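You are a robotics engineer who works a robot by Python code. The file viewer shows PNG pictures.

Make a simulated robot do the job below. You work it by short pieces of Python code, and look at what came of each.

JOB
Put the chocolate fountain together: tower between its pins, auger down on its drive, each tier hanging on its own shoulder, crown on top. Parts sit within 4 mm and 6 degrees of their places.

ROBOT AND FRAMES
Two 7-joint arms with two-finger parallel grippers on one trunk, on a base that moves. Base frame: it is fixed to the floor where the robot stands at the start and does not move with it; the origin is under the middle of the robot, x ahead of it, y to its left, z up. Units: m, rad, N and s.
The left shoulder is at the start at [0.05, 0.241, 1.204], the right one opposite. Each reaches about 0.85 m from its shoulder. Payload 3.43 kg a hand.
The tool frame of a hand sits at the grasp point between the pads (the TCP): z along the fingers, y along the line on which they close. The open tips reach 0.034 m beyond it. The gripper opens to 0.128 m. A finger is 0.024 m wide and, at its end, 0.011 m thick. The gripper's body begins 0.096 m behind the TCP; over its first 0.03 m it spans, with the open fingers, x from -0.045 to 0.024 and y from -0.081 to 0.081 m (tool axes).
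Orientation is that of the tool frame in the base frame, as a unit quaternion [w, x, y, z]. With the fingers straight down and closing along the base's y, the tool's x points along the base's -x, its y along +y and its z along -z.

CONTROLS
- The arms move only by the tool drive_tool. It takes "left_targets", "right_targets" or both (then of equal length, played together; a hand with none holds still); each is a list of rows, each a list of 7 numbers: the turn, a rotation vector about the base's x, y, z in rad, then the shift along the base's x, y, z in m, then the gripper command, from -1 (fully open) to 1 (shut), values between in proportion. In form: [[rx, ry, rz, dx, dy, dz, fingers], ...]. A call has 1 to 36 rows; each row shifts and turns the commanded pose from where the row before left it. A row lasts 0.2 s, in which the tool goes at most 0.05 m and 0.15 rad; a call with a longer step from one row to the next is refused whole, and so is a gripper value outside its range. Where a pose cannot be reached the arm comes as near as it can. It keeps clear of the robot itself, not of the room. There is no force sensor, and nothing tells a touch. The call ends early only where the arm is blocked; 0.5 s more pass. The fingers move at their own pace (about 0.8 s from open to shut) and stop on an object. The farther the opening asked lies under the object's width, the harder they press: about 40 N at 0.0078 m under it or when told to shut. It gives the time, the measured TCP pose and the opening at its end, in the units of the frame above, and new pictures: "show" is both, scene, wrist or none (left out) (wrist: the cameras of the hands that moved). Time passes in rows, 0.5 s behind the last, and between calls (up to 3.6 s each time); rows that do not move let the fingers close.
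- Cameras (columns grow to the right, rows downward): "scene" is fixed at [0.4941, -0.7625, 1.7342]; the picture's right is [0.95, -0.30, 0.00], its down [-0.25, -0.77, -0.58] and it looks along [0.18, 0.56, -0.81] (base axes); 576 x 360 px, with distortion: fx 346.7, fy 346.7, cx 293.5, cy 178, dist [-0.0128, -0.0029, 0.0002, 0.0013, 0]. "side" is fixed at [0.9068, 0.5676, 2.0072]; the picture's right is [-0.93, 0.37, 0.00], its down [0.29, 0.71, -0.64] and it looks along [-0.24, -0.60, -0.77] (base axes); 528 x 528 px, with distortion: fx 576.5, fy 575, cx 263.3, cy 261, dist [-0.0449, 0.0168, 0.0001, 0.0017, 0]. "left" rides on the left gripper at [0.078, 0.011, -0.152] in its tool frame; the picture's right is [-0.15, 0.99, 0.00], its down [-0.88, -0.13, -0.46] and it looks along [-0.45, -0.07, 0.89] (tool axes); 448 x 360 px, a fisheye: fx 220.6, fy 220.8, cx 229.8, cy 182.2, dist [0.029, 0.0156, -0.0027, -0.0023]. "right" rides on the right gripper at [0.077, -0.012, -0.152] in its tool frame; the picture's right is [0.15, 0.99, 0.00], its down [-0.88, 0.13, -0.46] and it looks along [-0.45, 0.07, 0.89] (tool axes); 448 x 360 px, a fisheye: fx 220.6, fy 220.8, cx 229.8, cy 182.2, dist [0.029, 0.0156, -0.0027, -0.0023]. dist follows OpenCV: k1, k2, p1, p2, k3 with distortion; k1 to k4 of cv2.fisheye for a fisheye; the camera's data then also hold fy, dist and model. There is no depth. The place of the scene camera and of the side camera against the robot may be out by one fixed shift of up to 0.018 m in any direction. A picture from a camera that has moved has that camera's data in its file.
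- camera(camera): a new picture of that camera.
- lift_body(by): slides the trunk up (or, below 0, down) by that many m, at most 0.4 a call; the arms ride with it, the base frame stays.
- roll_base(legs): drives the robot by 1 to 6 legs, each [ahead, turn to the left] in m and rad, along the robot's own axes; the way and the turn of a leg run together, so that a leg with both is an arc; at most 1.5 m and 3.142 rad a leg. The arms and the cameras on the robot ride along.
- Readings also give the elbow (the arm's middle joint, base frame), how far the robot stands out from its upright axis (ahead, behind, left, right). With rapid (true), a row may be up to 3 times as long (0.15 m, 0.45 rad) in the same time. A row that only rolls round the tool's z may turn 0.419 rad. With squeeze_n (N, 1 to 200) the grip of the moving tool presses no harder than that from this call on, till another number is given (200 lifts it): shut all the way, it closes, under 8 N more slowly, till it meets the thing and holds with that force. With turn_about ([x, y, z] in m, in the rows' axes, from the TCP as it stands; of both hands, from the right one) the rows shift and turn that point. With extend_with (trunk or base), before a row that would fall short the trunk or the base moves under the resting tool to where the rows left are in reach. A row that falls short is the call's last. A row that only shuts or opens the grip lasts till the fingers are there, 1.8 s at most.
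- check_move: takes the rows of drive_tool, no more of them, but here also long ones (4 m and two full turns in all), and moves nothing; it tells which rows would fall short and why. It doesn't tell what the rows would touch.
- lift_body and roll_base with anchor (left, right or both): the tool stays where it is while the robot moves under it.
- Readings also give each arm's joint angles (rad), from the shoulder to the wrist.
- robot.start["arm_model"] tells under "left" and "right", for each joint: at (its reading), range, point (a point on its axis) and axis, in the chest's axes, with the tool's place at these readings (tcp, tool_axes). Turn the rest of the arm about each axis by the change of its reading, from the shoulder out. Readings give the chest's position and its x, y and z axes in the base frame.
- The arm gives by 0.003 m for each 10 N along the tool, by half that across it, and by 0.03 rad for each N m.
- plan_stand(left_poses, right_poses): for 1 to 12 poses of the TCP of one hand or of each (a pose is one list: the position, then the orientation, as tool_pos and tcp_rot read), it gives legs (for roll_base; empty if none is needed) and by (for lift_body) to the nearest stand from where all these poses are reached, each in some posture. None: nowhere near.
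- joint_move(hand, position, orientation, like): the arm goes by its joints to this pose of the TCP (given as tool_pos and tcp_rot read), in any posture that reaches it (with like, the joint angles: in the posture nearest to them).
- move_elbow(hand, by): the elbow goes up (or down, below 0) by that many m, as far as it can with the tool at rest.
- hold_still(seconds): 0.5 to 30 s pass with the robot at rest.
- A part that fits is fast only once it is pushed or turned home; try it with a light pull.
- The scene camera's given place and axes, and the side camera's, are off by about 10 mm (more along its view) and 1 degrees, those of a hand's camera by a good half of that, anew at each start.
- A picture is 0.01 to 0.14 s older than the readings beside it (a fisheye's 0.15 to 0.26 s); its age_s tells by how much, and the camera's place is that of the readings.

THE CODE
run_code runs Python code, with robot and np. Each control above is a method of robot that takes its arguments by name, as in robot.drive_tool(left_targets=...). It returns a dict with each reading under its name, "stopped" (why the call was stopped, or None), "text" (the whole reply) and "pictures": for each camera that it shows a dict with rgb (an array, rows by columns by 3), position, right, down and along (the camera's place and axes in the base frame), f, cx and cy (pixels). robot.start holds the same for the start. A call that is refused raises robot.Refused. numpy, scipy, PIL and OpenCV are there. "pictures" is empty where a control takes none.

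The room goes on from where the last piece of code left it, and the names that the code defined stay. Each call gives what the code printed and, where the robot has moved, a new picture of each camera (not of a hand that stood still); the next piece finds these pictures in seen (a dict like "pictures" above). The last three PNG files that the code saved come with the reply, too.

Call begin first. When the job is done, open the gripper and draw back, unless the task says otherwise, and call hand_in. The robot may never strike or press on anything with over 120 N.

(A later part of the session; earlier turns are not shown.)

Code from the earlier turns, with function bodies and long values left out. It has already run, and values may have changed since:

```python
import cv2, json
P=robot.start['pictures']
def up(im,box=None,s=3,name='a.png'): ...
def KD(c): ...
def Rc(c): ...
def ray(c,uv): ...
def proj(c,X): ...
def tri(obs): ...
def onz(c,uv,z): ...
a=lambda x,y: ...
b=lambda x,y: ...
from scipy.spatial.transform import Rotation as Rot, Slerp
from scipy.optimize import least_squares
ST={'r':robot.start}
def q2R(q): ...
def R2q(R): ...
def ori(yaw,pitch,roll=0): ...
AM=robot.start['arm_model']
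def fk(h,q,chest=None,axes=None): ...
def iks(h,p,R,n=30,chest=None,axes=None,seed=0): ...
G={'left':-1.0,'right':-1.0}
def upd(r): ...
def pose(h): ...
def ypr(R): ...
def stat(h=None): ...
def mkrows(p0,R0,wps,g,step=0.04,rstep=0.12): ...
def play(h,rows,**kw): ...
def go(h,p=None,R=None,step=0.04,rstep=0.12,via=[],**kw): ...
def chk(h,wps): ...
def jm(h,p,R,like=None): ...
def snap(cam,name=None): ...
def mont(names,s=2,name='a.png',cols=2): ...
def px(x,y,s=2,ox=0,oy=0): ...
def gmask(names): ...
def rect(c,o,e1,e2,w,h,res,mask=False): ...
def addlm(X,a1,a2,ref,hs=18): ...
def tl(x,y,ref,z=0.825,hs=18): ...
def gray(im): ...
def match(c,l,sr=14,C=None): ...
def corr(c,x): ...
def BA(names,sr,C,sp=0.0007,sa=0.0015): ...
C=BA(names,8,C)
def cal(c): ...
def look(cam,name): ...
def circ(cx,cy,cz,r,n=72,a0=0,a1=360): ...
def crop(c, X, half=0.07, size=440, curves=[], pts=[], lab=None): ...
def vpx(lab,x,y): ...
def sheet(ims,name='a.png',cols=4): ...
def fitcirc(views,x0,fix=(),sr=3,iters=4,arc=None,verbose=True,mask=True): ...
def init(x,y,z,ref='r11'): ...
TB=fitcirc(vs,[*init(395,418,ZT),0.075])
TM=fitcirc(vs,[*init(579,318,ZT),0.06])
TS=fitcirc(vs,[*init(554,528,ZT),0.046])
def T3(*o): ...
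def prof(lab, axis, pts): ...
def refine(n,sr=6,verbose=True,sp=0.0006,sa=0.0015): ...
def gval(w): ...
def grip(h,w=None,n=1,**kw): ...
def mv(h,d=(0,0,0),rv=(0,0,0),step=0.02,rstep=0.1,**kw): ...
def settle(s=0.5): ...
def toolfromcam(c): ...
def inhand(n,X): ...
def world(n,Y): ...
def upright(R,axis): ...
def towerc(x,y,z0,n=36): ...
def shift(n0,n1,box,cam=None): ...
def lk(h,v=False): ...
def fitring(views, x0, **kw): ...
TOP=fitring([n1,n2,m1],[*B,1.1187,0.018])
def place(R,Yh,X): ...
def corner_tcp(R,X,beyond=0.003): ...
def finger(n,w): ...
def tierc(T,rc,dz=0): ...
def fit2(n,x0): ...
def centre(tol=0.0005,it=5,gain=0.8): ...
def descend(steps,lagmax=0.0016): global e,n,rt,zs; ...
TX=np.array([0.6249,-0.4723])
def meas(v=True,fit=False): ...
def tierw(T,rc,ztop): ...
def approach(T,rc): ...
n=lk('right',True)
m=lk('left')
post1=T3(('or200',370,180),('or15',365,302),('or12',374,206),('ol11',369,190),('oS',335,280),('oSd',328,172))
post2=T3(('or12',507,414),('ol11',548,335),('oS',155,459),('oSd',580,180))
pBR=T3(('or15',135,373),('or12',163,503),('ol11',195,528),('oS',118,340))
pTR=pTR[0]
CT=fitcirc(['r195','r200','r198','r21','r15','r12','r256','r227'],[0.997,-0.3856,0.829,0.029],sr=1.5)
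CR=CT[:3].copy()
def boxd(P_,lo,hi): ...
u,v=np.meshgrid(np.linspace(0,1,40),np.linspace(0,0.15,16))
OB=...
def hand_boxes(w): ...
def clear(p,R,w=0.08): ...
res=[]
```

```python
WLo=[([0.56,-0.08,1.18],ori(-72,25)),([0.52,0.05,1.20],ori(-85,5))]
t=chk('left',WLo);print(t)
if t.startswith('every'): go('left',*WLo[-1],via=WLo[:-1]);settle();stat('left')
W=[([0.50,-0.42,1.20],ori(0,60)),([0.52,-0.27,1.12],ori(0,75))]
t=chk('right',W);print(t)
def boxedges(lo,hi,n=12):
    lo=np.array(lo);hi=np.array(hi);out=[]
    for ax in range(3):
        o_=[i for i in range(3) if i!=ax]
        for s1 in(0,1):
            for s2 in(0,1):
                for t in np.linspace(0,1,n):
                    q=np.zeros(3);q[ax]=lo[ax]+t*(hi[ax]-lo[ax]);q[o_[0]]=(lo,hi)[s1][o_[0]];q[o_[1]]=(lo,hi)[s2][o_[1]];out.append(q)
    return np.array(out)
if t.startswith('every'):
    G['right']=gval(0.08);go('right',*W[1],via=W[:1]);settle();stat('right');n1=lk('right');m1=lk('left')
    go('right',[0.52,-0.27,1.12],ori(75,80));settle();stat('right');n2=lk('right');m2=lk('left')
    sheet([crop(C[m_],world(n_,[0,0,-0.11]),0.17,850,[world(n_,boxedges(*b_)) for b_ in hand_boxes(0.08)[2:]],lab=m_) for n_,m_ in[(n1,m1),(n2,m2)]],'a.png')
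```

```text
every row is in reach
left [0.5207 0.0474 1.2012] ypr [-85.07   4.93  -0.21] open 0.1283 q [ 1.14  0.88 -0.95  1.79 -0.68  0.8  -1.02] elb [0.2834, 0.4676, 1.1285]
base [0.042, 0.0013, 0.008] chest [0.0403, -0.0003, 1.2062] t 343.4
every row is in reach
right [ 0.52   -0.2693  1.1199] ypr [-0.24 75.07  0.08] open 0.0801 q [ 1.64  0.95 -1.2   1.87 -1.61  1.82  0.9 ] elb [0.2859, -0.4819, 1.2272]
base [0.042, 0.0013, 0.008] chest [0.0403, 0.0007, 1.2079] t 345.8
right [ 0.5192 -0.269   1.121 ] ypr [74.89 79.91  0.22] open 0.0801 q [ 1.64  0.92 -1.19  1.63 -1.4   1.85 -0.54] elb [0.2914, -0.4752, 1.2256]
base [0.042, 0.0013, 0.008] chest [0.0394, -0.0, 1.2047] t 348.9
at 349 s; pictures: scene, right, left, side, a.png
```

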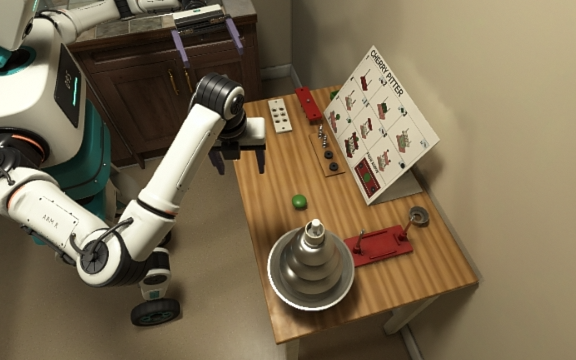

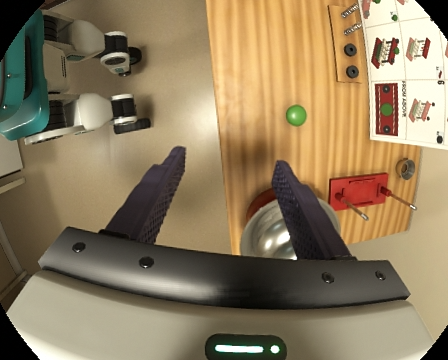

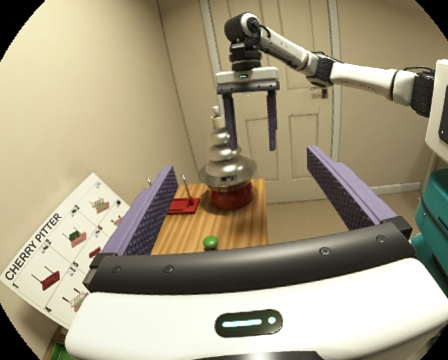

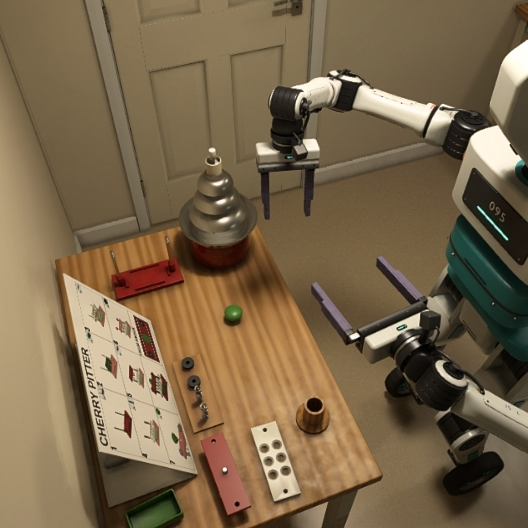

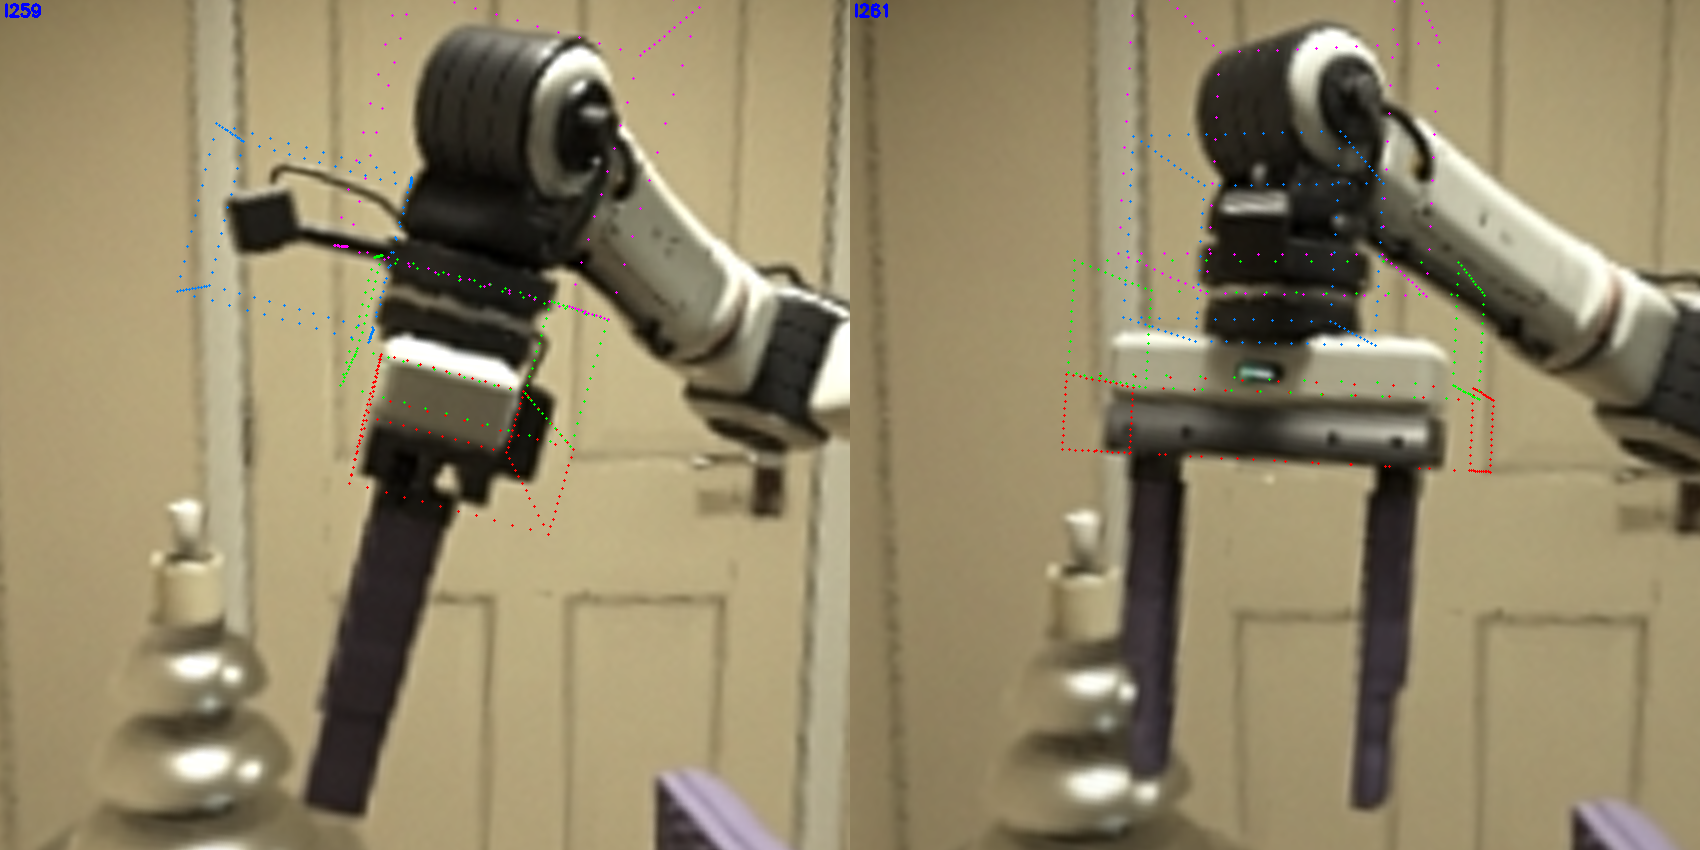

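```python
def hand_boxes(w): return [([-0.013,w/2,-0.096],[0.013,w/2+0.02,0.034]),([-0.013,-w/2-0.02,-0.096],[0.013,-w/2,0.034]),([-0.03,-0.069,-0.148],[0.024,0.069,-0.096]),([-0.046,-0.069,-0.148],[-0.02,0.069,-0.105]),([0.03,-0.035,-0.19],[0.098,0.012,-0.145]),([-0.042,-0.045,-0.27],[0.042,0.045,-0.148])]
res=[]
for yaw in range(-20,61,10):
    for pit in range(60,86,2):
        R=ori(yaw,pit);p=CR-0.022*R[:,2];cl=clear(p,R);w=p-0.236*R[:,2]
        res.append((min(cl.values()),yaw,pit,{k:float(v) for k,v in cl.items()},np.round(w,3)))
res.sort(key=lambda t:-t[0])
for r_ in res[:10]: print(r_)
FO=np.vstack([circ(*TX,z,r,16) for z,r in [(1.149,0.008),(1.119,0.02),(1.07,0.03),(1.044,0.046),(0.995,0.06),(0.944,0.075),(0.924,0.106)]])
def segd(P_,a_,b_):
    t=np.clip((P_-a_)@(b_-a_)/((b_-a_)@(b_-a_)),0,1);return np.linalg.norm(P_-a_-t[:,None]*(b_-a_),axis=1).min()
def armclear(pts): return round(min(segd(FO,pts[1],pts[3])-0.05,segd(FO,pts[3],pts[5])-0.045,segd(FO,pts[3],pts[3]+1e-6)-0.065),3)
R=ori(25,76);p=CR-0.022*R[:,2];rg=np.array(AM['right']['range'])
for bx,hdg in [(0.34,0),(0.30,20),(0.28,25)]:
    A=Rot.from_euler('z',hdg,degrees=True).as_matrix().T;ch=[bx,0,1.204]
    for ez in [1.15,1.2,1.24,1.3]:
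        def f(q):
            pts,Rt_=fk('right',q,ch,A);return np.r_[(pts[-1]-p)*10,Rot.from_matrix(Rt_@R.T).as_rotvec()*3,0.3*(pts[3][2]-ez)]
        s=least_squares(f,[1.7,0.6,-1.8,0.9,-1.2,1.3,0.3],bounds=(rg[:,0],rg[:,1]));pts,_=fk('right',s.x,ch,A)
        print(bx,hdg,ez,np.round(s.x,2),np.round(np.linalg.norm(s.fun[:6]),3),pts[3],armclear(pts))
```

```text
(np.float64(0.018), 30, 78, {'poster': 0.024, 'post1': 0.018, 'post2': 0.135, 'wall': 0.024}, array([ 0.951, -0.412,  1.082]))
(np.float64(0.018), 30, 80, {'poster': 0.022, 'post1': 0.023, 'post2': 0.141, 'wall': 0.018}, array([ 0.959, -0.408,  1.083]))
(np.float64(0.017), 20, 78, {'poster': 0.02, 'post1': 0.017, 'post2': 0.144, 'wall': 0.022}, array([ 0.947, -0.404,  1.082]))
(np.float64(0.017), 40, 78, {'poster': 0.02, 'post1': 0.017, 'post2': 0.126, 'wall': 0.029}, array([ 0.956, -0.42 ,  1.082]))
(np.float64(0.017), 40, 80, {'poster': 0.017, 'post1': 0.022, 'post2': 0.131, 'wall': 0.023}, array([ 0.963, -0.414,  1.083]))
(np.float64(0.016), 20, 80, {'poster': 0.018, 'post1': 0.021, 'post2': 0.149, 'wall': 0.016}, array([ 0.955, -0.401,  1.083]))
(np.float64(0.015), 10, 80, {'poster': 0.016, 'post1': 0.017, 'post2': 0.152, 'wall': 0.015}, array([ 0.953, -0.393,  1.083]))
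(np.float64(0.014), 30, 76, {'poster': 0.026, 'post1': 0.014, 'post2': 0.129, 'wall': 0.03}, array([ 0.943, -0.416,  1.08 ]))
(np.float64(0.014), 40, 82, {'poster': 0.014, 'post1': 0.027, 'post2': 0.136, 'wall': 0.019}, array([ 0.97 , -0.408,  1.085]))
(np.float64(0.014), 40, 84, {'poster': 0.014, 'post1': 0.031, 'post2': 0.141, 'wall': 0.014}, array([ 0.977, -0.403,  1.086]))
0.34 0 1.15 [ 1.37  0.62 -1.63  0.66 -1.43  1.11 -0.43] 0.0 [ 0.6485 -0.4047  1.15  ] -0.005
0.34 0 1.2 [ 1.61  0.51 -2.47  0.66 -0.65  0.9  -0.57] 0.0 [ 0.6668 -0.382   1.2   ] 0.04
0.34 0 1.24 [ 1.63  0.49 -2.57  0.66 -0.54  0.88 -0.6 ] 0.001 [ 0.6695 -0.3766  1.2047] 0.047
0.34 0 1.3 [ 1.63  0.49 -2.57  0.67 -0.54  0.88 -0.6 ] 0.002 [ 0.6694 -0.3767  1.2049] 0.047
0.3 20 1.15 [ 1.16  1.15 -1.36  0.93 -1.51  1.11 -0.36] 0.0 [ 0.6486 -0.4229  1.15  ] -0.018
0.3 20 1.2 [ 1.62  1.11 -2.2   0.93 -1.07  0.91 -0.43] 0.0 [ 0.6652 -0.4117  1.2   ] 0.017
0.3 20 1.24 [ 1.78  1.03 -2.57  0.93 -0.78  0.81 -0.52] 0.0 [ 0.6769 -0.3964  1.223 ] 0.047
0.3 20 1.3 [ 1.78  1.03 -2.57  0.93 -0.78  0.81 -0.52] 0.001 [ 0.6768 -0.3964  1.223 ] 0.047
0.28 25 1.15 [ 1.07  1.22 -1.27  0.87 -1.49  1.11 -0.41] 0.0 [ 0.6484 -0.4087  1.15  ] -0.008
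0.28 25 1.2 [ 1.64  1.18 -2.25  0.87 -0.99  0.91 -0.49] 0.0 [ 0.6656 -0.3965  1.2   ] 0.028
0.28 25 1.24 [ 1.78  1.12 -2.57  0.87 -0.76  0.84 -0.57] 0.0 [ 0.6747 -0.3848  1.2171] 0.05
0.28 25 1.3 [ 1.78  1.12 -2.57  0.87 -0.76  0.84 -0.57] 0.001 [ 0.6746 -0.3848  1.2171] 0.05
at 349 s; pictures: none, as the robot has not moved
```

```python
Rc_=ori(28,78);pc=CR-0.022*Rc_[:,2]
def ikq3(p,R,ch,A,q3,q0=[1.7,0.6,-1.8,0.9,-1.2,1.3,0.3]):
    def f(q):
        pts,Rt_=fk('right',q,ch,A);return np.r_[(pts[-1]-p)*10,Rot.from_matrix(Rt_@R.T).as_rotvec()*3,0.1*(q[2]-q3)]
    s=least_squares(f,q0,bounds=(rg[:,0],rg[:,1]));pts,_=fk('right',s.x,ch,A)
    return s.x,np.linalg.norm(s.fun[:6]),pts
for hdg in [0,15,30,45]:
    h=np.radians(hdg);bx=0.49-0.13*np.cos(h)-0.16*np.sin(h)
    for by in [0,0.04,0.08]:
        A=Rot.from_euler('z',hdg,degrees=True).as_matrix().T;ch=[bx,by,1.204];out=[]
        for q3 in(-2.45,-2.0,-1.5):
            q,err,pts=ikq3(pc,Rc_,ch,A,q3);out.append(float(armclear(pts)))
            if q3==-2.45: q_,e_,el=q,err,pts[3]
        print(hdg,round(bx,3),by,np.round(q_,2),round(e_,3),el,out)
```

```text
0 0.36 0 [ 1.66  0.56 -2.45  0.78 -0.74  0.9  -0.55] 0.0 [ 0.6791 -0.396   1.2115] [0.041, 0.005, -0.018]
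0 0.36 0.04 [ 1.6   0.58 -2.45  0.64 -0.66  0.96 -0.7 ] 0.0 [ 0.6772 -0.3593  1.1976] [0.061, 0.036, 0.017]
0 0.36 0.08 [ 1.5   0.54 -2.45  0.36 -0.53  1.08 -0.87] 0.0 [ 0.6803 -0.3102  1.1691] [0.094, 0.082, 0.076]
15 0.323 0 [ 1.73  0.94 -2.45  0.93 -0.87  0.87 -0.51] 0.0 [ 0.6824 -0.4056  1.2187] [0.041, 0.006, -0.017]
15 0.323 0.04 [ 1.68  0.95 -2.45  0.79 -0.77  0.92 -0.66] 0.0 [ 0.6809 -0.3681  1.209 ] [0.061, 0.033, 0.014]
15 0.323 0.08 [ 1.59  0.93 -2.45  0.59 -0.62  1.   -0.84] 0.0 [ 0.6844 -0.3231  1.1924] [0.094, 0.073, 0.059]
30 0.297 0 [ 1.85  1.37 -2.45  1.02 -1.06  0.91 -0.5 ] 0.0 [ 0.6782 -0.4061  1.2102] [0.033, 0.015, 0.002]
30 0.297 0.04 [ 1.79  1.36 -2.45  0.87 -0.92  0.94 -0.67] 0.0 [ 0.68   -0.3644  1.2058] [0.062, 0.046, 0.036]
30 0.297 0.08 [ 1.66  1.32 -2.45  0.66 -0.71  0.99 -0.87] 0.0 [ 0.6891 -0.3149  1.1967] [0.104, 0.089, 0.077]
45 0.285 0 [ 2.39  1.97 -2.3   1.04 -1.74  1.29 -0.53] 0.001 [ 0.6526 -0.3859  1.1178] [0.006, 0.04, 0.078]
45 0.285 0.04 [ 2.26  1.89 -2.31  0.87 -1.55  1.22 -0.68] 0.002 [ 0.6622 -0.3461  1.1397] [0.048, 0.084, 0.112]
45 0.285 0.08 [ 1.82  1.7  -2.45  0.62 -0.87  1.06 -0.95] 0.0 [ 0.694  -0.2891  1.1827] [0.122, 0.14, 0.149]
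at 349 s; pictures: none, as the robot has not moved
```

```python
for k in ['left','right']:
    c=dict(P[k]);c['cam']=k;C[k+'0']=cal(c)
ims=[]
for k,bx in [('left0',0),('right0',0),('r260',0.042),('Sd',0),('S',0),('l261',0.042)]:
    im=np.ascontiguousarray(rect(C[k],np.array([bx+0.35,0.35,0.78]),np.array([0,-1.,0]),np.array([-1.,0,0]),600,450,0.7/600))
    def tp(x,y): return (int((0.35-y)*600/.7),int((0.35-x)*600/.7))
    # table edge in the body frame after the arc
    h=np.radians(28);d=0.516-0.30
    q=[(d*np.cos(h)+s*np.sin(h),-d*np.sin(h)+s*np.cos(h)) for s in(-0.5,0.5)]
    cv2.line(im,tp(*q[0]),tp(*q[1]),(255,0,0),1)
    for x in(0,0.1,0.2):
        for y in(-0.3,-0.2,-0.1,0,0.1,0.2): cv2.drawMarker(im,tp(x,y),(255,255,0),cv2.MARKER_CROSS,7,1)
    cv2.putText(im,k,(4,16),0,0.6,(255,255,255),2);ims.append(im)
sheet(ims,'a.png',3)
```

```text
at 349 s; pictures: a.png
```

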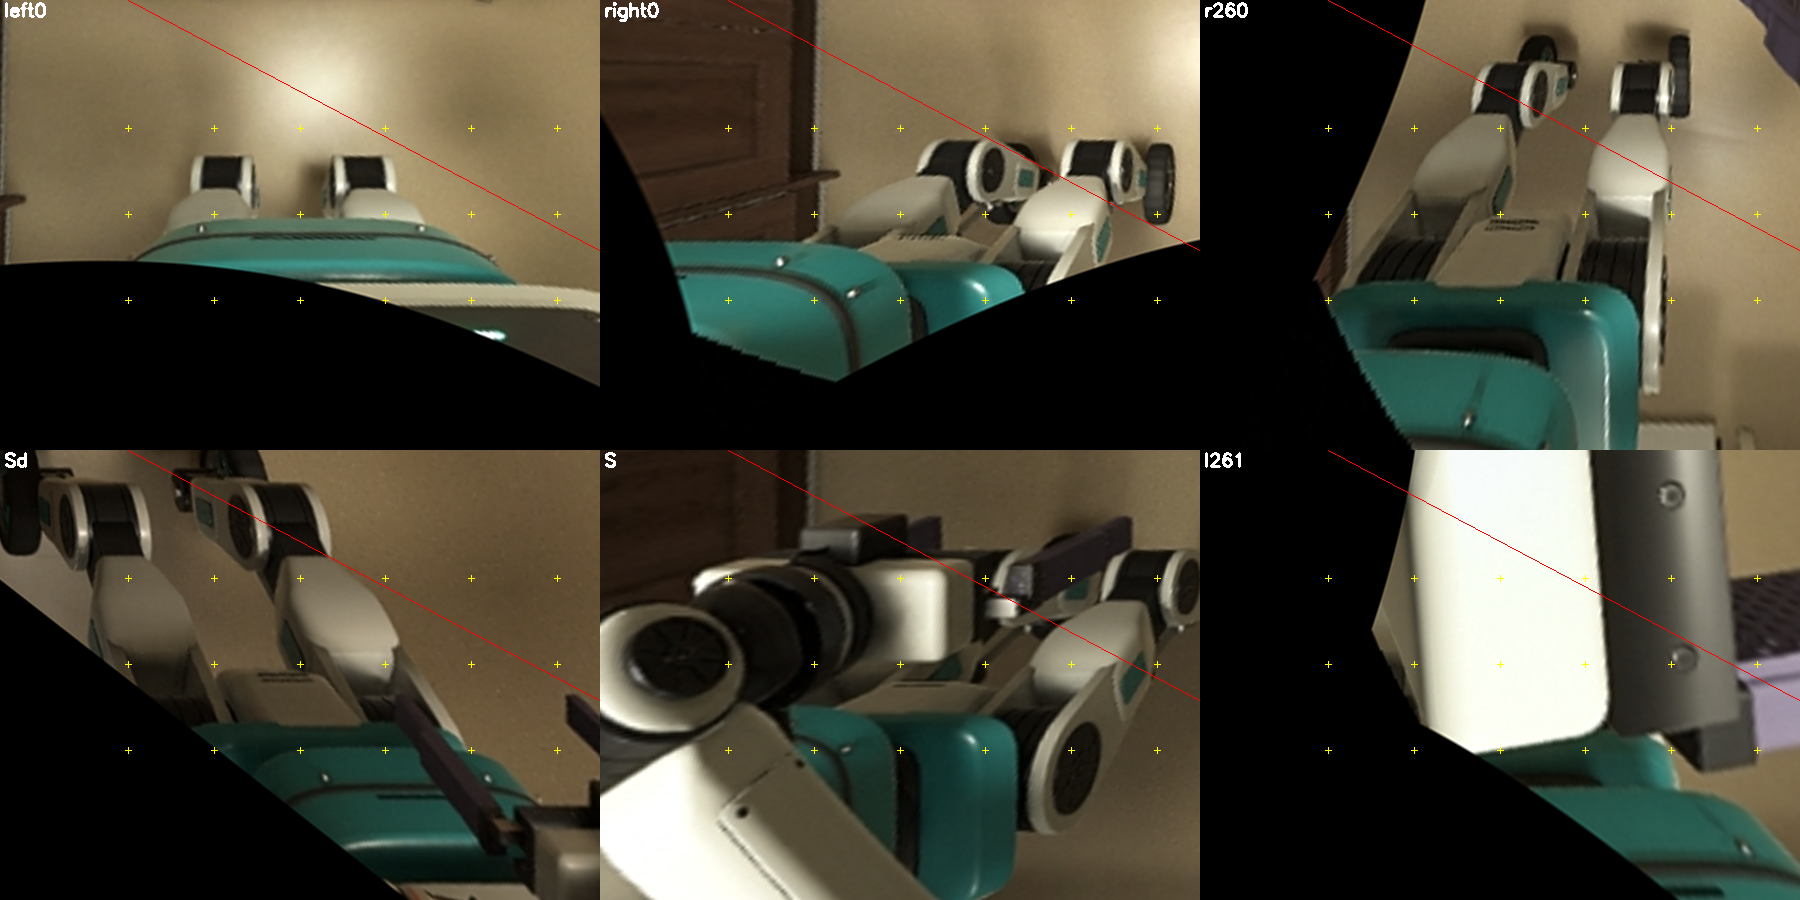

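```python
W=[([0.50,-0.27,1.20],ori(0,70))]
t=chk('right',W);print(t)
go('right',*W[0]);upd(robot.move_elbow(hand='right',by=0.10));stat()
def cur(h='right'):
    return fk(h,ST['r'][h+'_joint angles'])[0]
print(cur(),armclear(cur()))
# sweep test of the arc
b0=np.array(ST['r']['robot x, y, heading']);L=0.285;th=0.48
for s in np.linspace(0,1,7):
    a_=th*s;d=np.array([L/th*np.sin(a_),L/th*(1-np.cos(a_)),0]);A=Rot.from_euler('z',a_).as_matrix().T
    ch=np.array(ST['r']['chest position'])+d
    pr,_=fk('right',ST['r']['right_joint angles'],ch,A);pl,_=fk('left',ST['r']['left_joint angles'],ch,A)
    print(np.round(ch[:2],3),armclear(pr),'R elbow',pr[3],'tcp',pr[-1],'L elbow',pl[3],'tcp',pl[-1])
```

```text
every row is in reach
left [0.5212 0.0472 1.1995] ypr [-85.08   5.15  -0.22] open 0.1283 q [ 1.16  0.89 -0.98  1.79 -0.66  0.79 -1.04] elb [0.2833, 0.4747, 1.1324]
right [ 0.4982 -0.27    1.2007] ypr [ 0.13 69.96 -0.09] open 0.0801 q [ 2.62  0.91 -2.18  1.88 -1.18  1.43  0.81] elb [0.2021, -0.4746, 1.3789]
base [0.042, 0.0013, 0.008] chest [0.0399, 0.0003, 1.207] t 353.1
[[ 0.0902 -0.1764  1.207 ]
 [ 0.0903 -0.2408  1.207 ]
 [ 0.1187 -0.314   1.2567]
 [ 0.2014 -0.4748  1.3783]
 [ 0.2782 -0.4178  1.4003]
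 [ 0.4183 -0.2711  1.4216]
 [ 0.4372 -0.2709  1.3699]
 [ 0.4992 -0.2705  1.1999]] 0.345
[0.04 0.  ] 0.345 R elbow [ 0.2007 -0.4751  1.3782] tcp [ 0.4988 -0.2712  1.1998] L elbow [0.2849 0.4719 1.1336] tcp [0.5206 0.0473 1.1998]
[0.087 0.002] 0.316 R elbow [ 0.2856 -0.4589  1.3782] tcp [ 0.5665 -0.2318  1.1998] L elbow [0.2938 0.4919 1.1336] tcp [0.5627 0.0875 1.1998]
[0.134 0.008] 0.275 R elbow [ 0.369  -0.4358  1.3782] tcp [ 0.6308 -0.1871  1.1998] L elbow [0.3012 0.5125 1.1336] tcp [0.6015 0.1309 1.1998]
[0.181 0.017] 0.226 R elbow [ 0.4502 -0.4063  1.3782] tcp [ 0.6913 -0.1374  1.1998] L elbow [0.3069 0.5336 1.1336] tcp [0.6367 0.1772 1.1998]
[0.227 0.03 ] 0.2 R elbow [ 0.5289 -0.3703  1.3782] tcp [ 0.7477 -0.083   1.1998] L elbow [0.3109 0.5552 1.1336] tcp [0.6681 0.2263 1.1998]
[0.271 0.047] 0.202 R elbow [ 0.6044 -0.3281  1.3782] tcp [ 0.7995 -0.0242  1.1998] L elbow [0.3131 0.5769 1.1336] tcp [0.6955 0.2776 1.1998]
[0.314 0.067] 0.233 R elbow [ 0.6762 -0.28    1.3782] tcp [0.8465 0.0384 1.1998] L elbow [0.3136 0.5988 1.1336] tcp [0.7187 0.3311 1.1998]
at 353 s; pictures: scene, right, side
```

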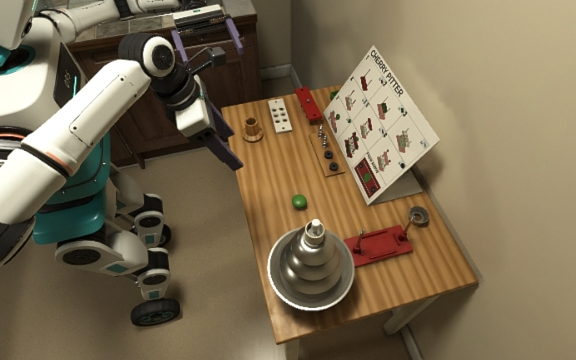

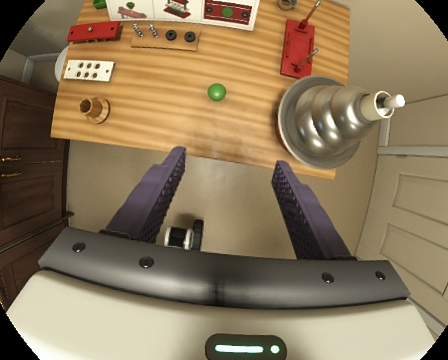

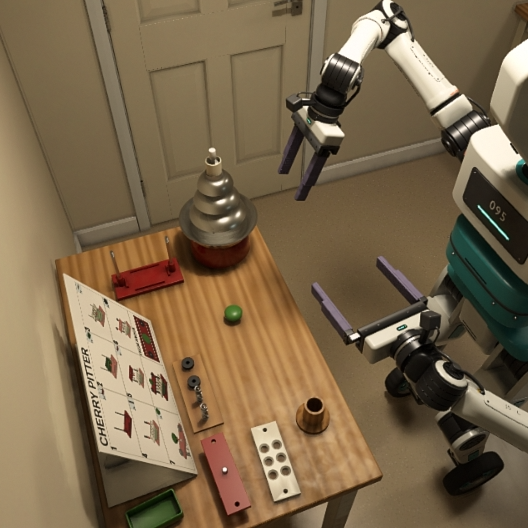

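```python
r=upd(robot.roll_base(legs=[[0.285,0.48]]));settle(1);stat();print(armclear(cur()));n=lk('right',True)
W=[([0.87,-0.2,1.20],ori(28,70)),([0.92,-0.39,1.15],ori(28,74)),(pc+[-0.03,-0.012,0.17],Rc_),(pc-0.08*Rc_[:,2],Rc_),(pc,Rc_)]
print(chk('right',W))
for (p0_,R0_),(p1_,R1_) in zip(W[:-1],W[1:]):
    cl=[clear(p0_+(np.array(p1_)-p0_)*t,Slerp([0,1],Rot.from_matrix([R0_,R1_]))(t).as_matrix()) for t in np.linspace(0,1,8)]
    print({k:float(min(c_[k] for c_ in cl)) for k in cl[0]})
```

```text
STOPPED stopped in leg 1: the robot was blocked (the scanner: something stands in the base's way); the commanded pose is now the measured one
left [0.7071 0.3022 1.1989] ypr [-59.89   4.99  -0.21] open 0.1283 q [ 1.16  0.89 -0.98  1.79 -0.66  0.79 -1.04] elb [0.3149, 0.5879, 1.1313]
right [0.824  0.0059 1.1993] ypr [25.37 69.79 -0.06] open 0.0801 q [ 2.62  0.91 -2.18  1.88 -1.19  1.43  0.81] elb [0.6422, -0.3067, 1.3776]
base [0.2907, 0.0558, 0.44] chest [0.2929, 0.0568, 1.2072] t 360.4
0.215
r262 19 before [-0.   -0.12] corr [-0.6  0.9  1.6 -0.6 -0.7  0. ] res 0.07
every row is in reach
{'poster': 0.121, 'post1': 0.163, 'post2': 0.215, 'wall': 0.113}
{'poster': 0.044, 'post1': 0.067, 'post2': 0.174, 'wall': 0.053}
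{'poster': 0.033, 'post1': 0.061, 'post2': 0.145, 'wall': 0.038}
{'poster': 0.023, 'post1': 0.018, 'post2': 0.137, 'wall': 0.023}
at 360 s; pictures: scene, right, left, side
```

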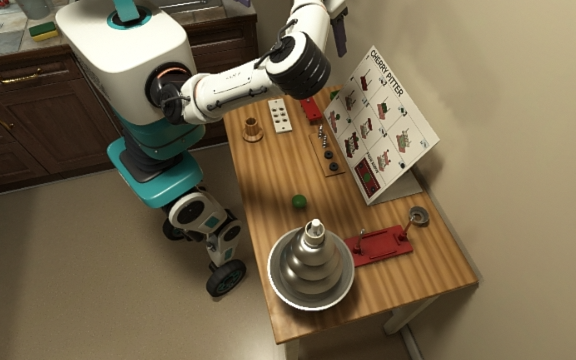

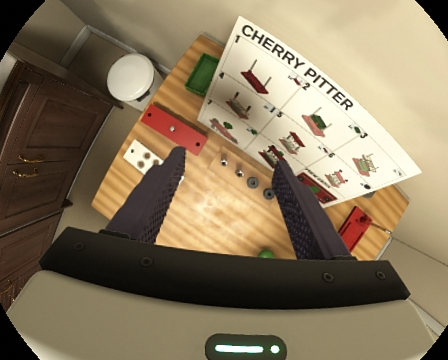

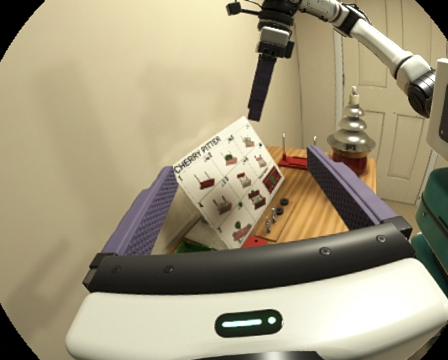

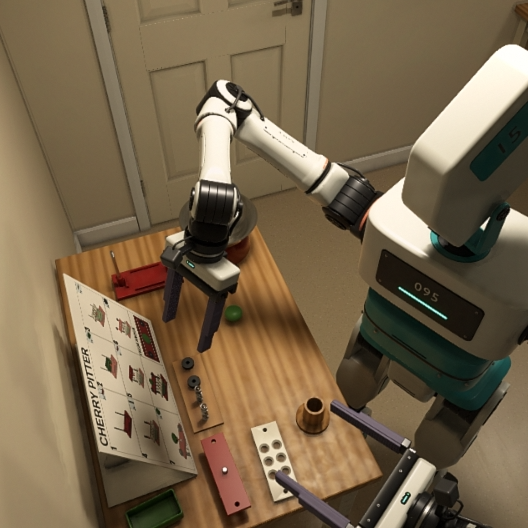

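```python
def safe_go(p,R,seg=0.05,minc=0.05,step=0.025):
    p0,R0=pose('right');p=np.array(p,float);k=max(1,int(np.ceil(np.linalg.norm(p-p0)/seg)));sl=Slerp([0,1],Rot.from_matrix([R0,R]))
    for i in range(1,k+1):
        r=go('right',p0+(p-p0)*i/k,sl(i/k).as_matrix(),step=step,rstep=0.08);pts=cur();ac=armclear(pts);pp,RR=pose('right')
        print(pp,'elbow',pts[3],'clear',ac,'q',np.round(ST['r']['right_joint angles'],2),'chest z',ST['r']['chest position'][2],{a_:float(b_) for a_,b_ in clear(pp,RR).items()})
        if r.get('stopped') or ac<minc: print('HALT');return False
    return True
ok=safe_go(*W[0],seg=0.11) and safe_go(*W[1],seg=0.07) and safe_go(*W[2],seg=0.04)
settle();n=lk('right',True);c_=fitcirc([n],CT,fix=(2,),sr=2,mask=False)
sheet([crop(C[n],CR,0.15,800,[circ(*c_),finger(n,0.08)],pts=[post1],lab=n)],'a.png')
```

```text
[ 0.8454 -0.0966  1.1993] elbow [ 0.6264 -0.3682  1.3076] clear 0.121 q [ 2.61  1.22 -2.08  1.86 -1.31  1.64  0.57] chest z 1.2074 {'poster': 0.171, 'post1': 0.355, 'post2': 0.362, 'wall': 0.196}
[ 0.8696 -0.2019  1.1998] elbow [ 0.6047 -0.399   1.2577] clear 0.063 q [ 2.63  1.43 -2.03  1.72 -1.42  1.8   0.24] chest z 1.2074 {'poster': 0.152, 'post1': 0.277, 'post2': 0.299, 'wall': 0.161}
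[ 0.886  -0.2644  1.1828] elbow [ 0.5974 -0.4065  1.2382] clear 0.044 q [ 2.6   1.5  -2.    1.58 -1.5   1.84  0.03] chest z 1.2074 {'poster': 0.128, 'post1': 0.226, 'post2': 0.262, 'wall': 0.145}
HALT
r263 26 before [ 0.4  -0.33] corr [-1.1 -0.4  1.3  0.9 -0.8 -0.5] res 0.06
[ 0.9978 -0.3862  0.8292  0.0268] n 63 med 0.21
at 365 s; pictures: scene, right, side, a.png
```

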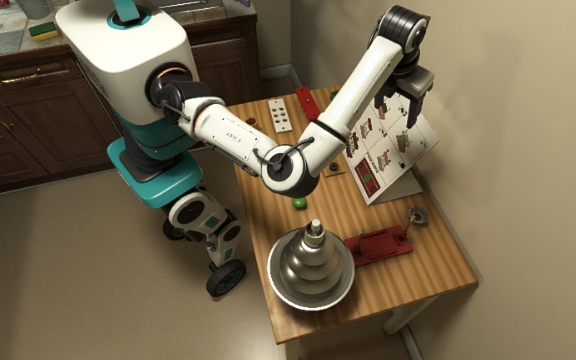

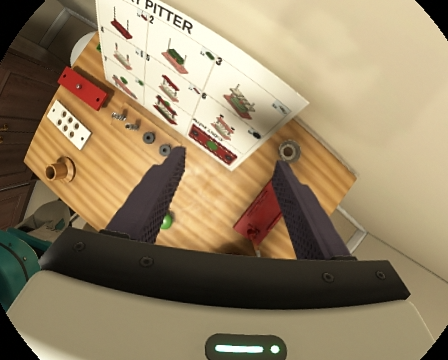

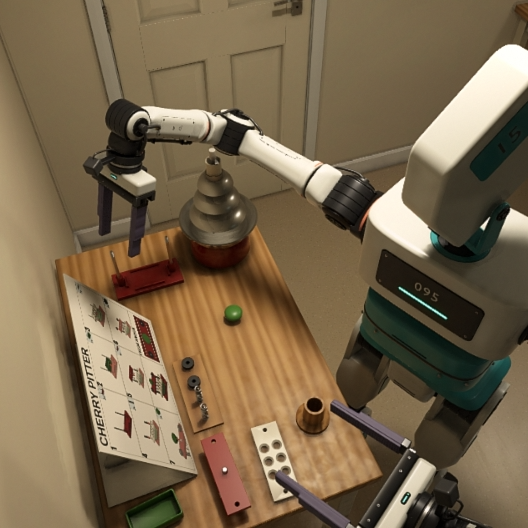

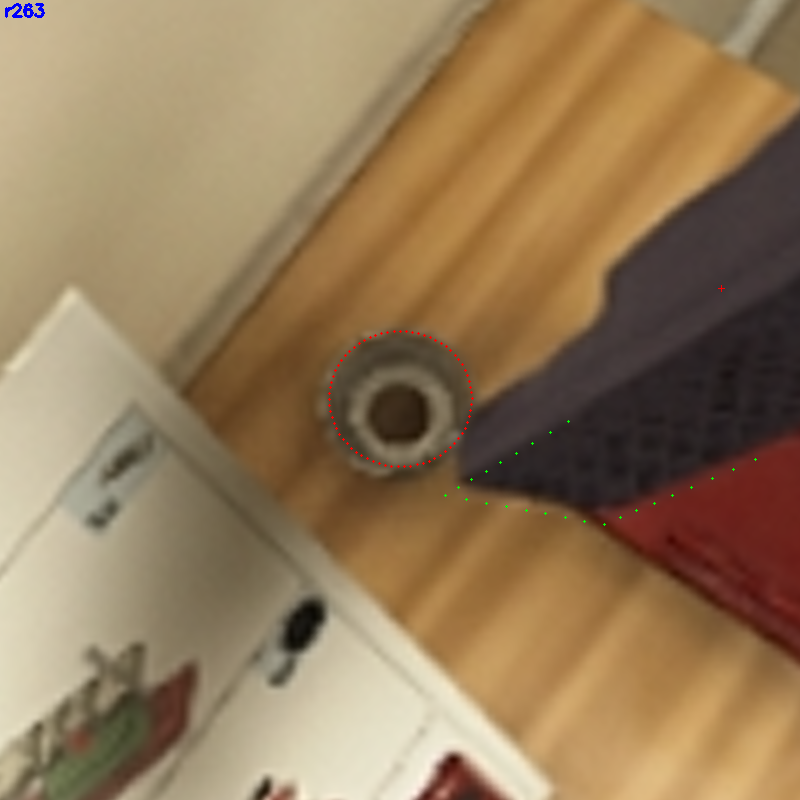

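```python
def lift_elbow(by=0.06):
    try: upd(robot.move_elbow(hand='right',by=by))
    except robot.Refused as ex: print('refused',ex)
    pts=cur();print('  elbow now',pts[3],armclear(pts),np.round(ST['r']['right_joint angles'],2));return armclear(pts)
def safe_go(p,R,seg=0.04,minc=0.04,step=0.02):
    p0,R0=pose('right');p=np.array(p,float);k=max(1,int(np.ceil(np.linalg.norm(p-p0)/seg)));sl=Slerp([0,1],Rot.from_matrix([R0,R]))
    for i in range(1,k+1):
        r=go('right',p0+(p-p0)*i/k,sl(i/k).as_matrix(),step=step,rstep=0.08);pts=cur();ac=armclear(pts);pp,RR=pose('right')
        print(pp,'elbow',pts[3],'clear',ac,'q',np.round(ST['r']['right_joint angles'],2),'chest z',ST['r']['chest position'][2],min(clear(pp,RR).values()))
        if r.get('stopped'): return False
        if ac<0.065 and ST['r']['right_joint angles'][2]>-2.35 and ST['r']['right_joint angles'][0]<2.8: ac=lift_elbow(0.03)
        if ac<minc: print('HALT');return False
    return True
lift_elbow(0.06)
ok=safe_go(*W[1]) and safe_go(*W[2])
settle();n=lk('right',True);c_=fitcirc([n],CT,fix=(2,),sr=2,mask=False)
sheet([crop(C[n],CR,0.15,800,[circ(*c_),finger(n,0.08)],pts=[post1],lab=n)],'a.png')
```

```text
elbow now [ 0.5926 -0.4086  1.2441] 0.049 [ 2.79  1.5  -2.22  1.59 -1.49  1.82  0.03]
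[ 0.8952 -0.2963  1.1739] elbow [ 0.5933 -0.4101  1.2357] clear 0.041 q [ 2.78  1.5  -2.21  1.48 -1.52  1.84 -0.08] chest z 1.2046 0.121
  elbow now [ 0.5933 -0.4101  1.2357] 0.041 [ 2.78  1.5  -2.21  1.48 -1.52  1.84 -0.08]
[ 0.9017 -0.3254  1.1682] elbow [ 0.5923 -0.4109  1.2316] clear 0.038 q [ 2.77  1.52 -2.19  1.4  -1.56  1.85 -0.18] chest z 1.2046 0.123
  elbow now [ 0.5922 -0.411   1.2316] 0.038 [ 2.77  1.52 -2.19  1.4  -1.57  1.85 -0.18]
HALT
r264 24 before [ 0.13 -0.52] corr [ 0.3 -0.2  1.3  0.4 -0.3 -0.9] res 0.05
[ 0.9985 -0.3861  0.8292  0.0286] n 66 med 0.19
at 369 s; pictures: scene, right, side, a.png
```

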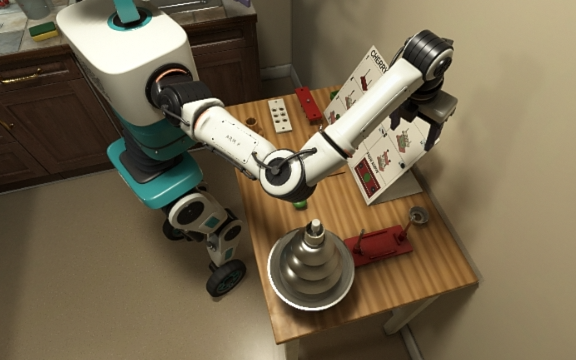

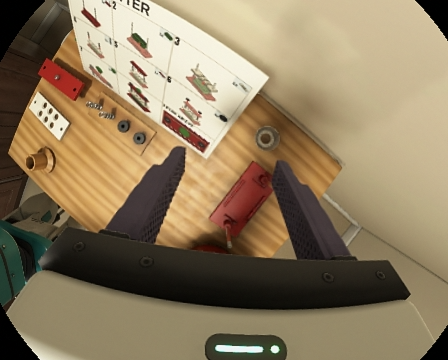

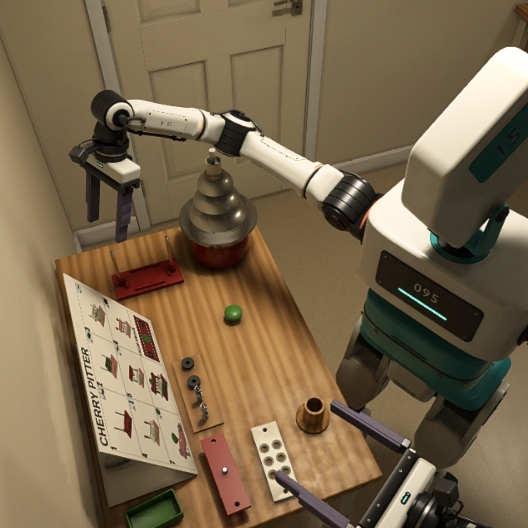

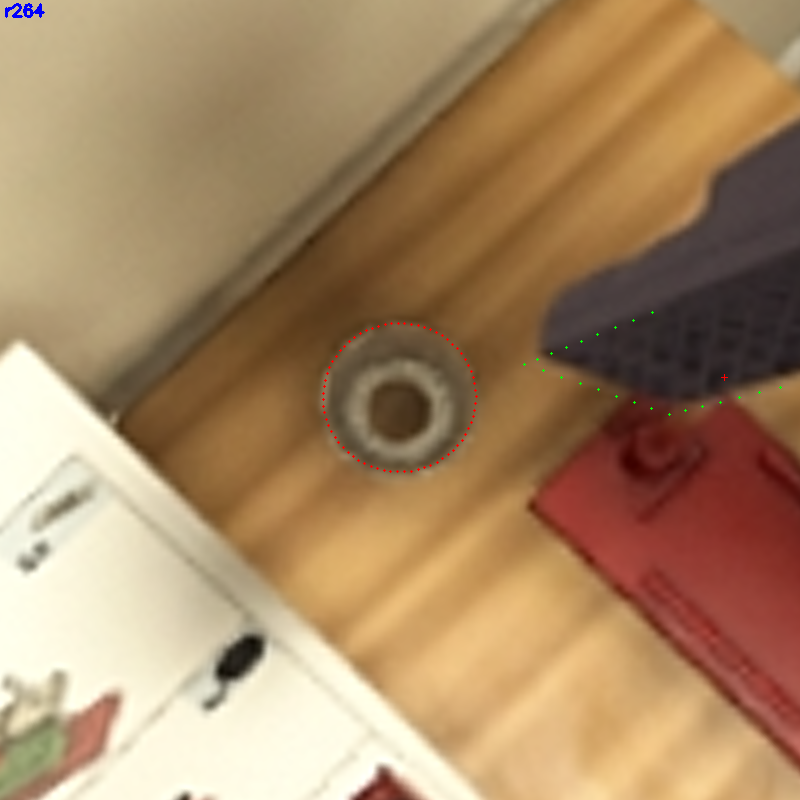

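```python
def jac(q):
    p0,R0=fk('right',q);J=np.zeros((6,7))
    for i in range(7):
        d=np.array(q,float);d[i]+=1e-5;p1,R1=fk('right',d);J[:3,i]=(p1[-1]-p0[-1])/1e-5;J[3:,i]=Rot.from_matrix(R1@R0.T).as_rotvec()/1e-5
    return J
def simpath(wps,q=None,verbose=True):
    q=np.array(ST['r']['right_joint angles'] if q is None else q,float);pts,R0=fk('right',q);p0=pts[-1]
    for p1,R1 in wps:
        p1=np.array(p1);sl=Slerp([0,1],Rot.from_matrix([R0,R1]));k=max(2,int(np.linalg.norm(p1-p0)/0.01));mn=1
        for t in np.linspace(0,1,k+1)[1:]:
            for it in range(2):
                pts,R=fk('right',q);er=np.r_[p0+(p1-p0)*t-pts[-1],Rot.from_matrix(sl(t).as_matrix()@R.T).as_rotvec()]
                q=np.clip(q+np.linalg.pinv(jac(q))@er,rg[:,0],rg[:,1])
            mn=min(mn,armclear(fk('right',q)[0]))
        pts,R=fk('right',q)
        if verbose: print(p1,'q',np.round(q,2),'elbow',pts[3],'min clear',mn,'end',armclear(pts))
        p0,R0=p1,R1
    return q
W2=[([0.93,-0.39,1.13],ori(28,75)),(pc+[-0.025,-0.012,0.22],Rc_),(pc+[-0.02,-0.01,0.15],Rc_),(pc-0.08*Rc_[:,2],Rc_),(pc-0.04*Rc_[:,2],Rc_),(pc,Rc_)]
simpath(W2)
ch=ST['r']['chest position'];A=ST['r']['chest axes']
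for p,R in W2:
    print(p,[(q3,float(armclear(ikq3(p,R,ch,A,q3,ST['r']['right_joint angles'])[2]))) for q3 in(-2.55,-2.2,-1.8)])
m=lk('left');pts=cur()
sheet([crop(C[m],[0.62,-0.44,1.2],0.2,800,pts=list(pts[1:6])+[[*TX,1.149]],lab=m)],'a.png')
```

```text
[ 0.93 -0.39  1.13] q [ 2.68  1.47 -2.26  1.12 -1.56  1.74 -0.43] elbow [ 0.5997 -0.4058  1.2402] min clear 0.038 end 0.046
[ 0.9683 -0.3994  1.0708] q [ 2.39  1.33 -2.35  0.88 -1.34  1.53 -0.56] elbow [ 0.6301 -0.3812  1.2595] min clear 0.049 end 0.073
[ 0.9733 -0.3974  1.0008] q [ 2.24  1.36 -2.38  0.92 -1.26  1.35 -0.56] elbow [ 0.6317 -0.3833  1.2416] min clear 0.058 end 0.058
[ 0.9786 -0.3952  0.929 ] q [ 2.    1.32 -2.41  0.88 -1.09  1.14 -0.62] elbow [ 0.6459 -0.3732  1.228 ] min clear 0.056 end 0.057
[ 0.9859 -0.3913  0.8899] q [ 1.81  1.25 -2.39  0.8  -0.94  1.05 -0.69] elbow [ 0.6632 -0.3575  1.2161] min clear 0.059 end 0.066
[ 0.9933 -0.3874  0.8508] q [ 1.6   1.17 -2.34  0.67 -0.78  0.99 -0.77] elbow [ 0.6809 -0.3376  1.1944] min clear 0.069 end 0.08
[0.93, -0.39, 1.13] [(-2.55, 0.055), (-2.2, 0.045), (-1.8, 0.038)]
[ 0.9683 -0.3994  1.0708] [(-2.55, 0.084), (-2.2, 0.067), (-1.8, 0.055)]
[ 0.9733 -0.3974  1.0008] [(-2.55, 0.067), (-2.2, 0.051), (-1.8, 0.04)]
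[ 0.9786 -0.3952  0.929 ] [(-2.55, 0.065), (-2.2, 0.049), (-1.8, 0.037)]
[ 0.9859 -0.3913  0.8899] [(-2.55, 0.075), (-2.2, 0.058), (-1.8, 0.045)]
[ 0.9933 -0.3874  0.8508] [(-2.55, 0.091), (-2.2, 0.074), (-1.8, 0.06)]
at 369 s; pictures: a.png
```

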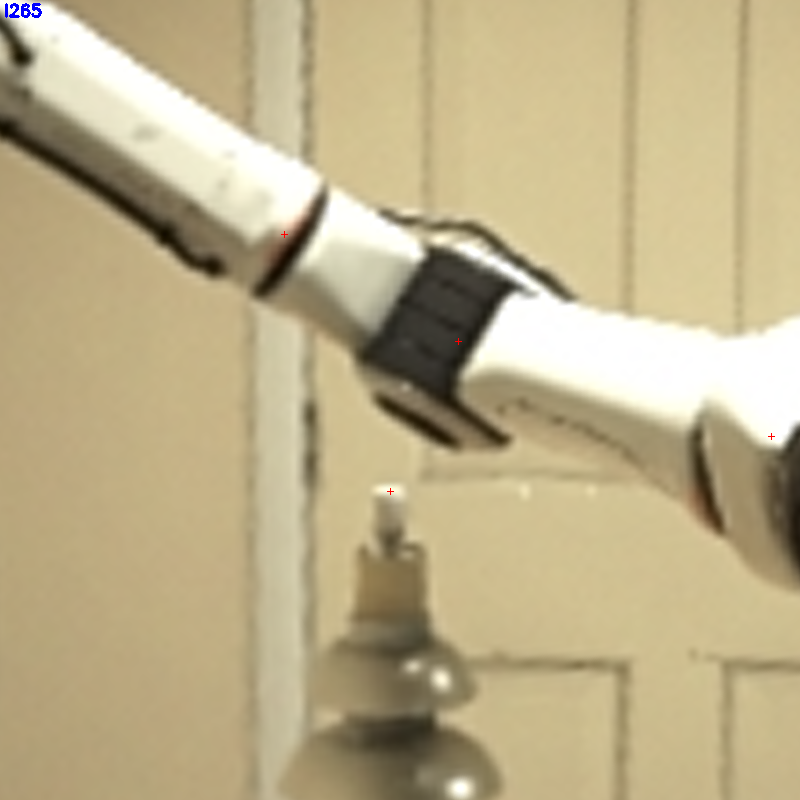

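```python
ok=True
for p,R in W2[:4]:
    ok=ok and safe_go(p,R,seg=0.035,minc=0.03)
settle();n=lk('right',True);c_=fitcirc([n],CT,fix=(2,),sr=2,mask=False);p,R=toolfromcam(C[n]);print(p,ypr(R),clear(p,R));m=lk('left');look('scene','S3')
sheet([crop(C[n],CR,0.1,800,[circ(*c_),finger(n,0.08)],pts=[post1],lab=n),crop(C['S3'],[0.96,-0.39,0.95],0.18,800,pts=[post1,pTR],lab='S3')],'a.png')
```

```text
[ 0.9123 -0.346   1.1567] elbow [ 0.5937 -0.4102  1.2322] clear 0.038 q [ 2.73  1.51 -2.19  1.31 -1.58  1.82 -0.26] chest z 1.2046 0.12
  elbow now [ 0.5914 -0.4108  1.2366] 0.042 [ 2.89  1.51 -2.37  1.32 -1.56  1.81 -0.26]
[ 0.9224 -0.3683  1.1433] elbow [ 0.5942 -0.4087  1.242 ] clear 0.047 q [ 2.84  1.48 -2.38  1.21 -1.55  1.77 -0.36] chest z 1.2079 0.11
[ 0.9293 -0.394   1.1295] elbow [ 0.5984 -0.4044  1.2401] clear 0.047 q [ 2.7   1.47 -2.28  1.11 -1.56  1.75 -0.44] chest z 1.2047 0.104
  elbow now [ 0.5982 -0.4047  1.2396] 0.046 [ 2.7   1.48 -2.28  1.12 -1.56  1.75 -0.44]
[ 0.9402 -0.3953  1.109 ] elbow [ 0.6046 -0.4001  1.2448] clear 0.052 q [ 2.62  1.44 -2.3   1.06 -1.51  1.67 -0.47] chest z 1.2047 0.085
  elbow now [ 0.6044 -0.4001  1.2445] 0.052 [ 2.62  1.44 -2.3   1.06 -1.51  1.67 -0.46]
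[ 0.9559 -0.3981  1.0906] elbow [ 0.6184 -0.3887  1.2559] clear 0.066 q [ 2.49  1.38 -2.33  0.96 -1.42  1.6  -0.52] chest z 1.2047 0.062
[ 0.9689 -0.3995  1.0707] elbow [ 0.6307 -0.3785  1.2597] clear 0.075 q [ 2.38  1.33 -2.33  0.87 -1.34  1.53 -0.56] chest z 1.2047 0.047
[ 0.9701 -0.3982  1.046 ] elbow [ 0.6293 -0.3826  1.2467] clear 0.062 q [ 2.3   1.36 -2.28  0.9  -1.35  1.48 -0.54] chest z 1.2022 0.046
  elbow now [ 0.6291 -0.3799  1.2598] 0.074 [ 2.43  1.33 -2.5   0.91 -1.26  1.44 -0.55]
[ 0.9702 -0.3987  1.0237] elbow [ 0.6293 -0.3815  1.2525] clear 0.068 q [ 2.38  1.34 -2.5   0.92 -1.24  1.39 -0.57] chest z 1.2045 0.041
[ 0.9747 -0.3962  1.0011] elbow [ 0.633  -0.3806  1.2429] clear 0.061 q [ 2.24  1.35 -2.4   0.91 -1.25  1.34 -0.56] chest z 1.2047 0.032
[ 0.9756 -0.3977  0.9774] elbow [ 0.6346 -0.3798  1.2372] clear 0.058 q [ 2.17  1.36 -2.4   0.91 -1.21  1.28 -0.57] chest z 1.2047 0.034
[ 0.9751 -0.3951  0.953 ] elbow [ 0.6378 -0.3803  1.2284] clear 0.051 q [ 2.05  1.36 -2.32  0.91 -1.2   1.23 -0.59] chest z 1.2039 0.033
  elbow now [ 0.6374 -0.379   1.2343] 0.056 [ 2.07  1.35 -2.38  0.91 -1.17  1.22 -0.6 ]
[ 0.9792 -0.3958  0.927 ] elbow [ 0.6462 -0.3721  1.2287] clear 0.059 q [ 1.96  1.32 -2.37  0.87 -1.09  1.15 -0.63] chest z 1.2075 0.036
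r266 few 1
[ 0.9985 -0.3853  0.8292  0.0283] n 71 med 0.29
[ 0.979  -0.3952  0.9282] [28.18 78.03 -0.04] {'poster': np.float64(0.036), 'post1': np.float64(0.062), 'post2': np.float64(0.144), 'wall': np.float64(0.038)}
at 383 s; pictures: scene, right, side, a.png
```

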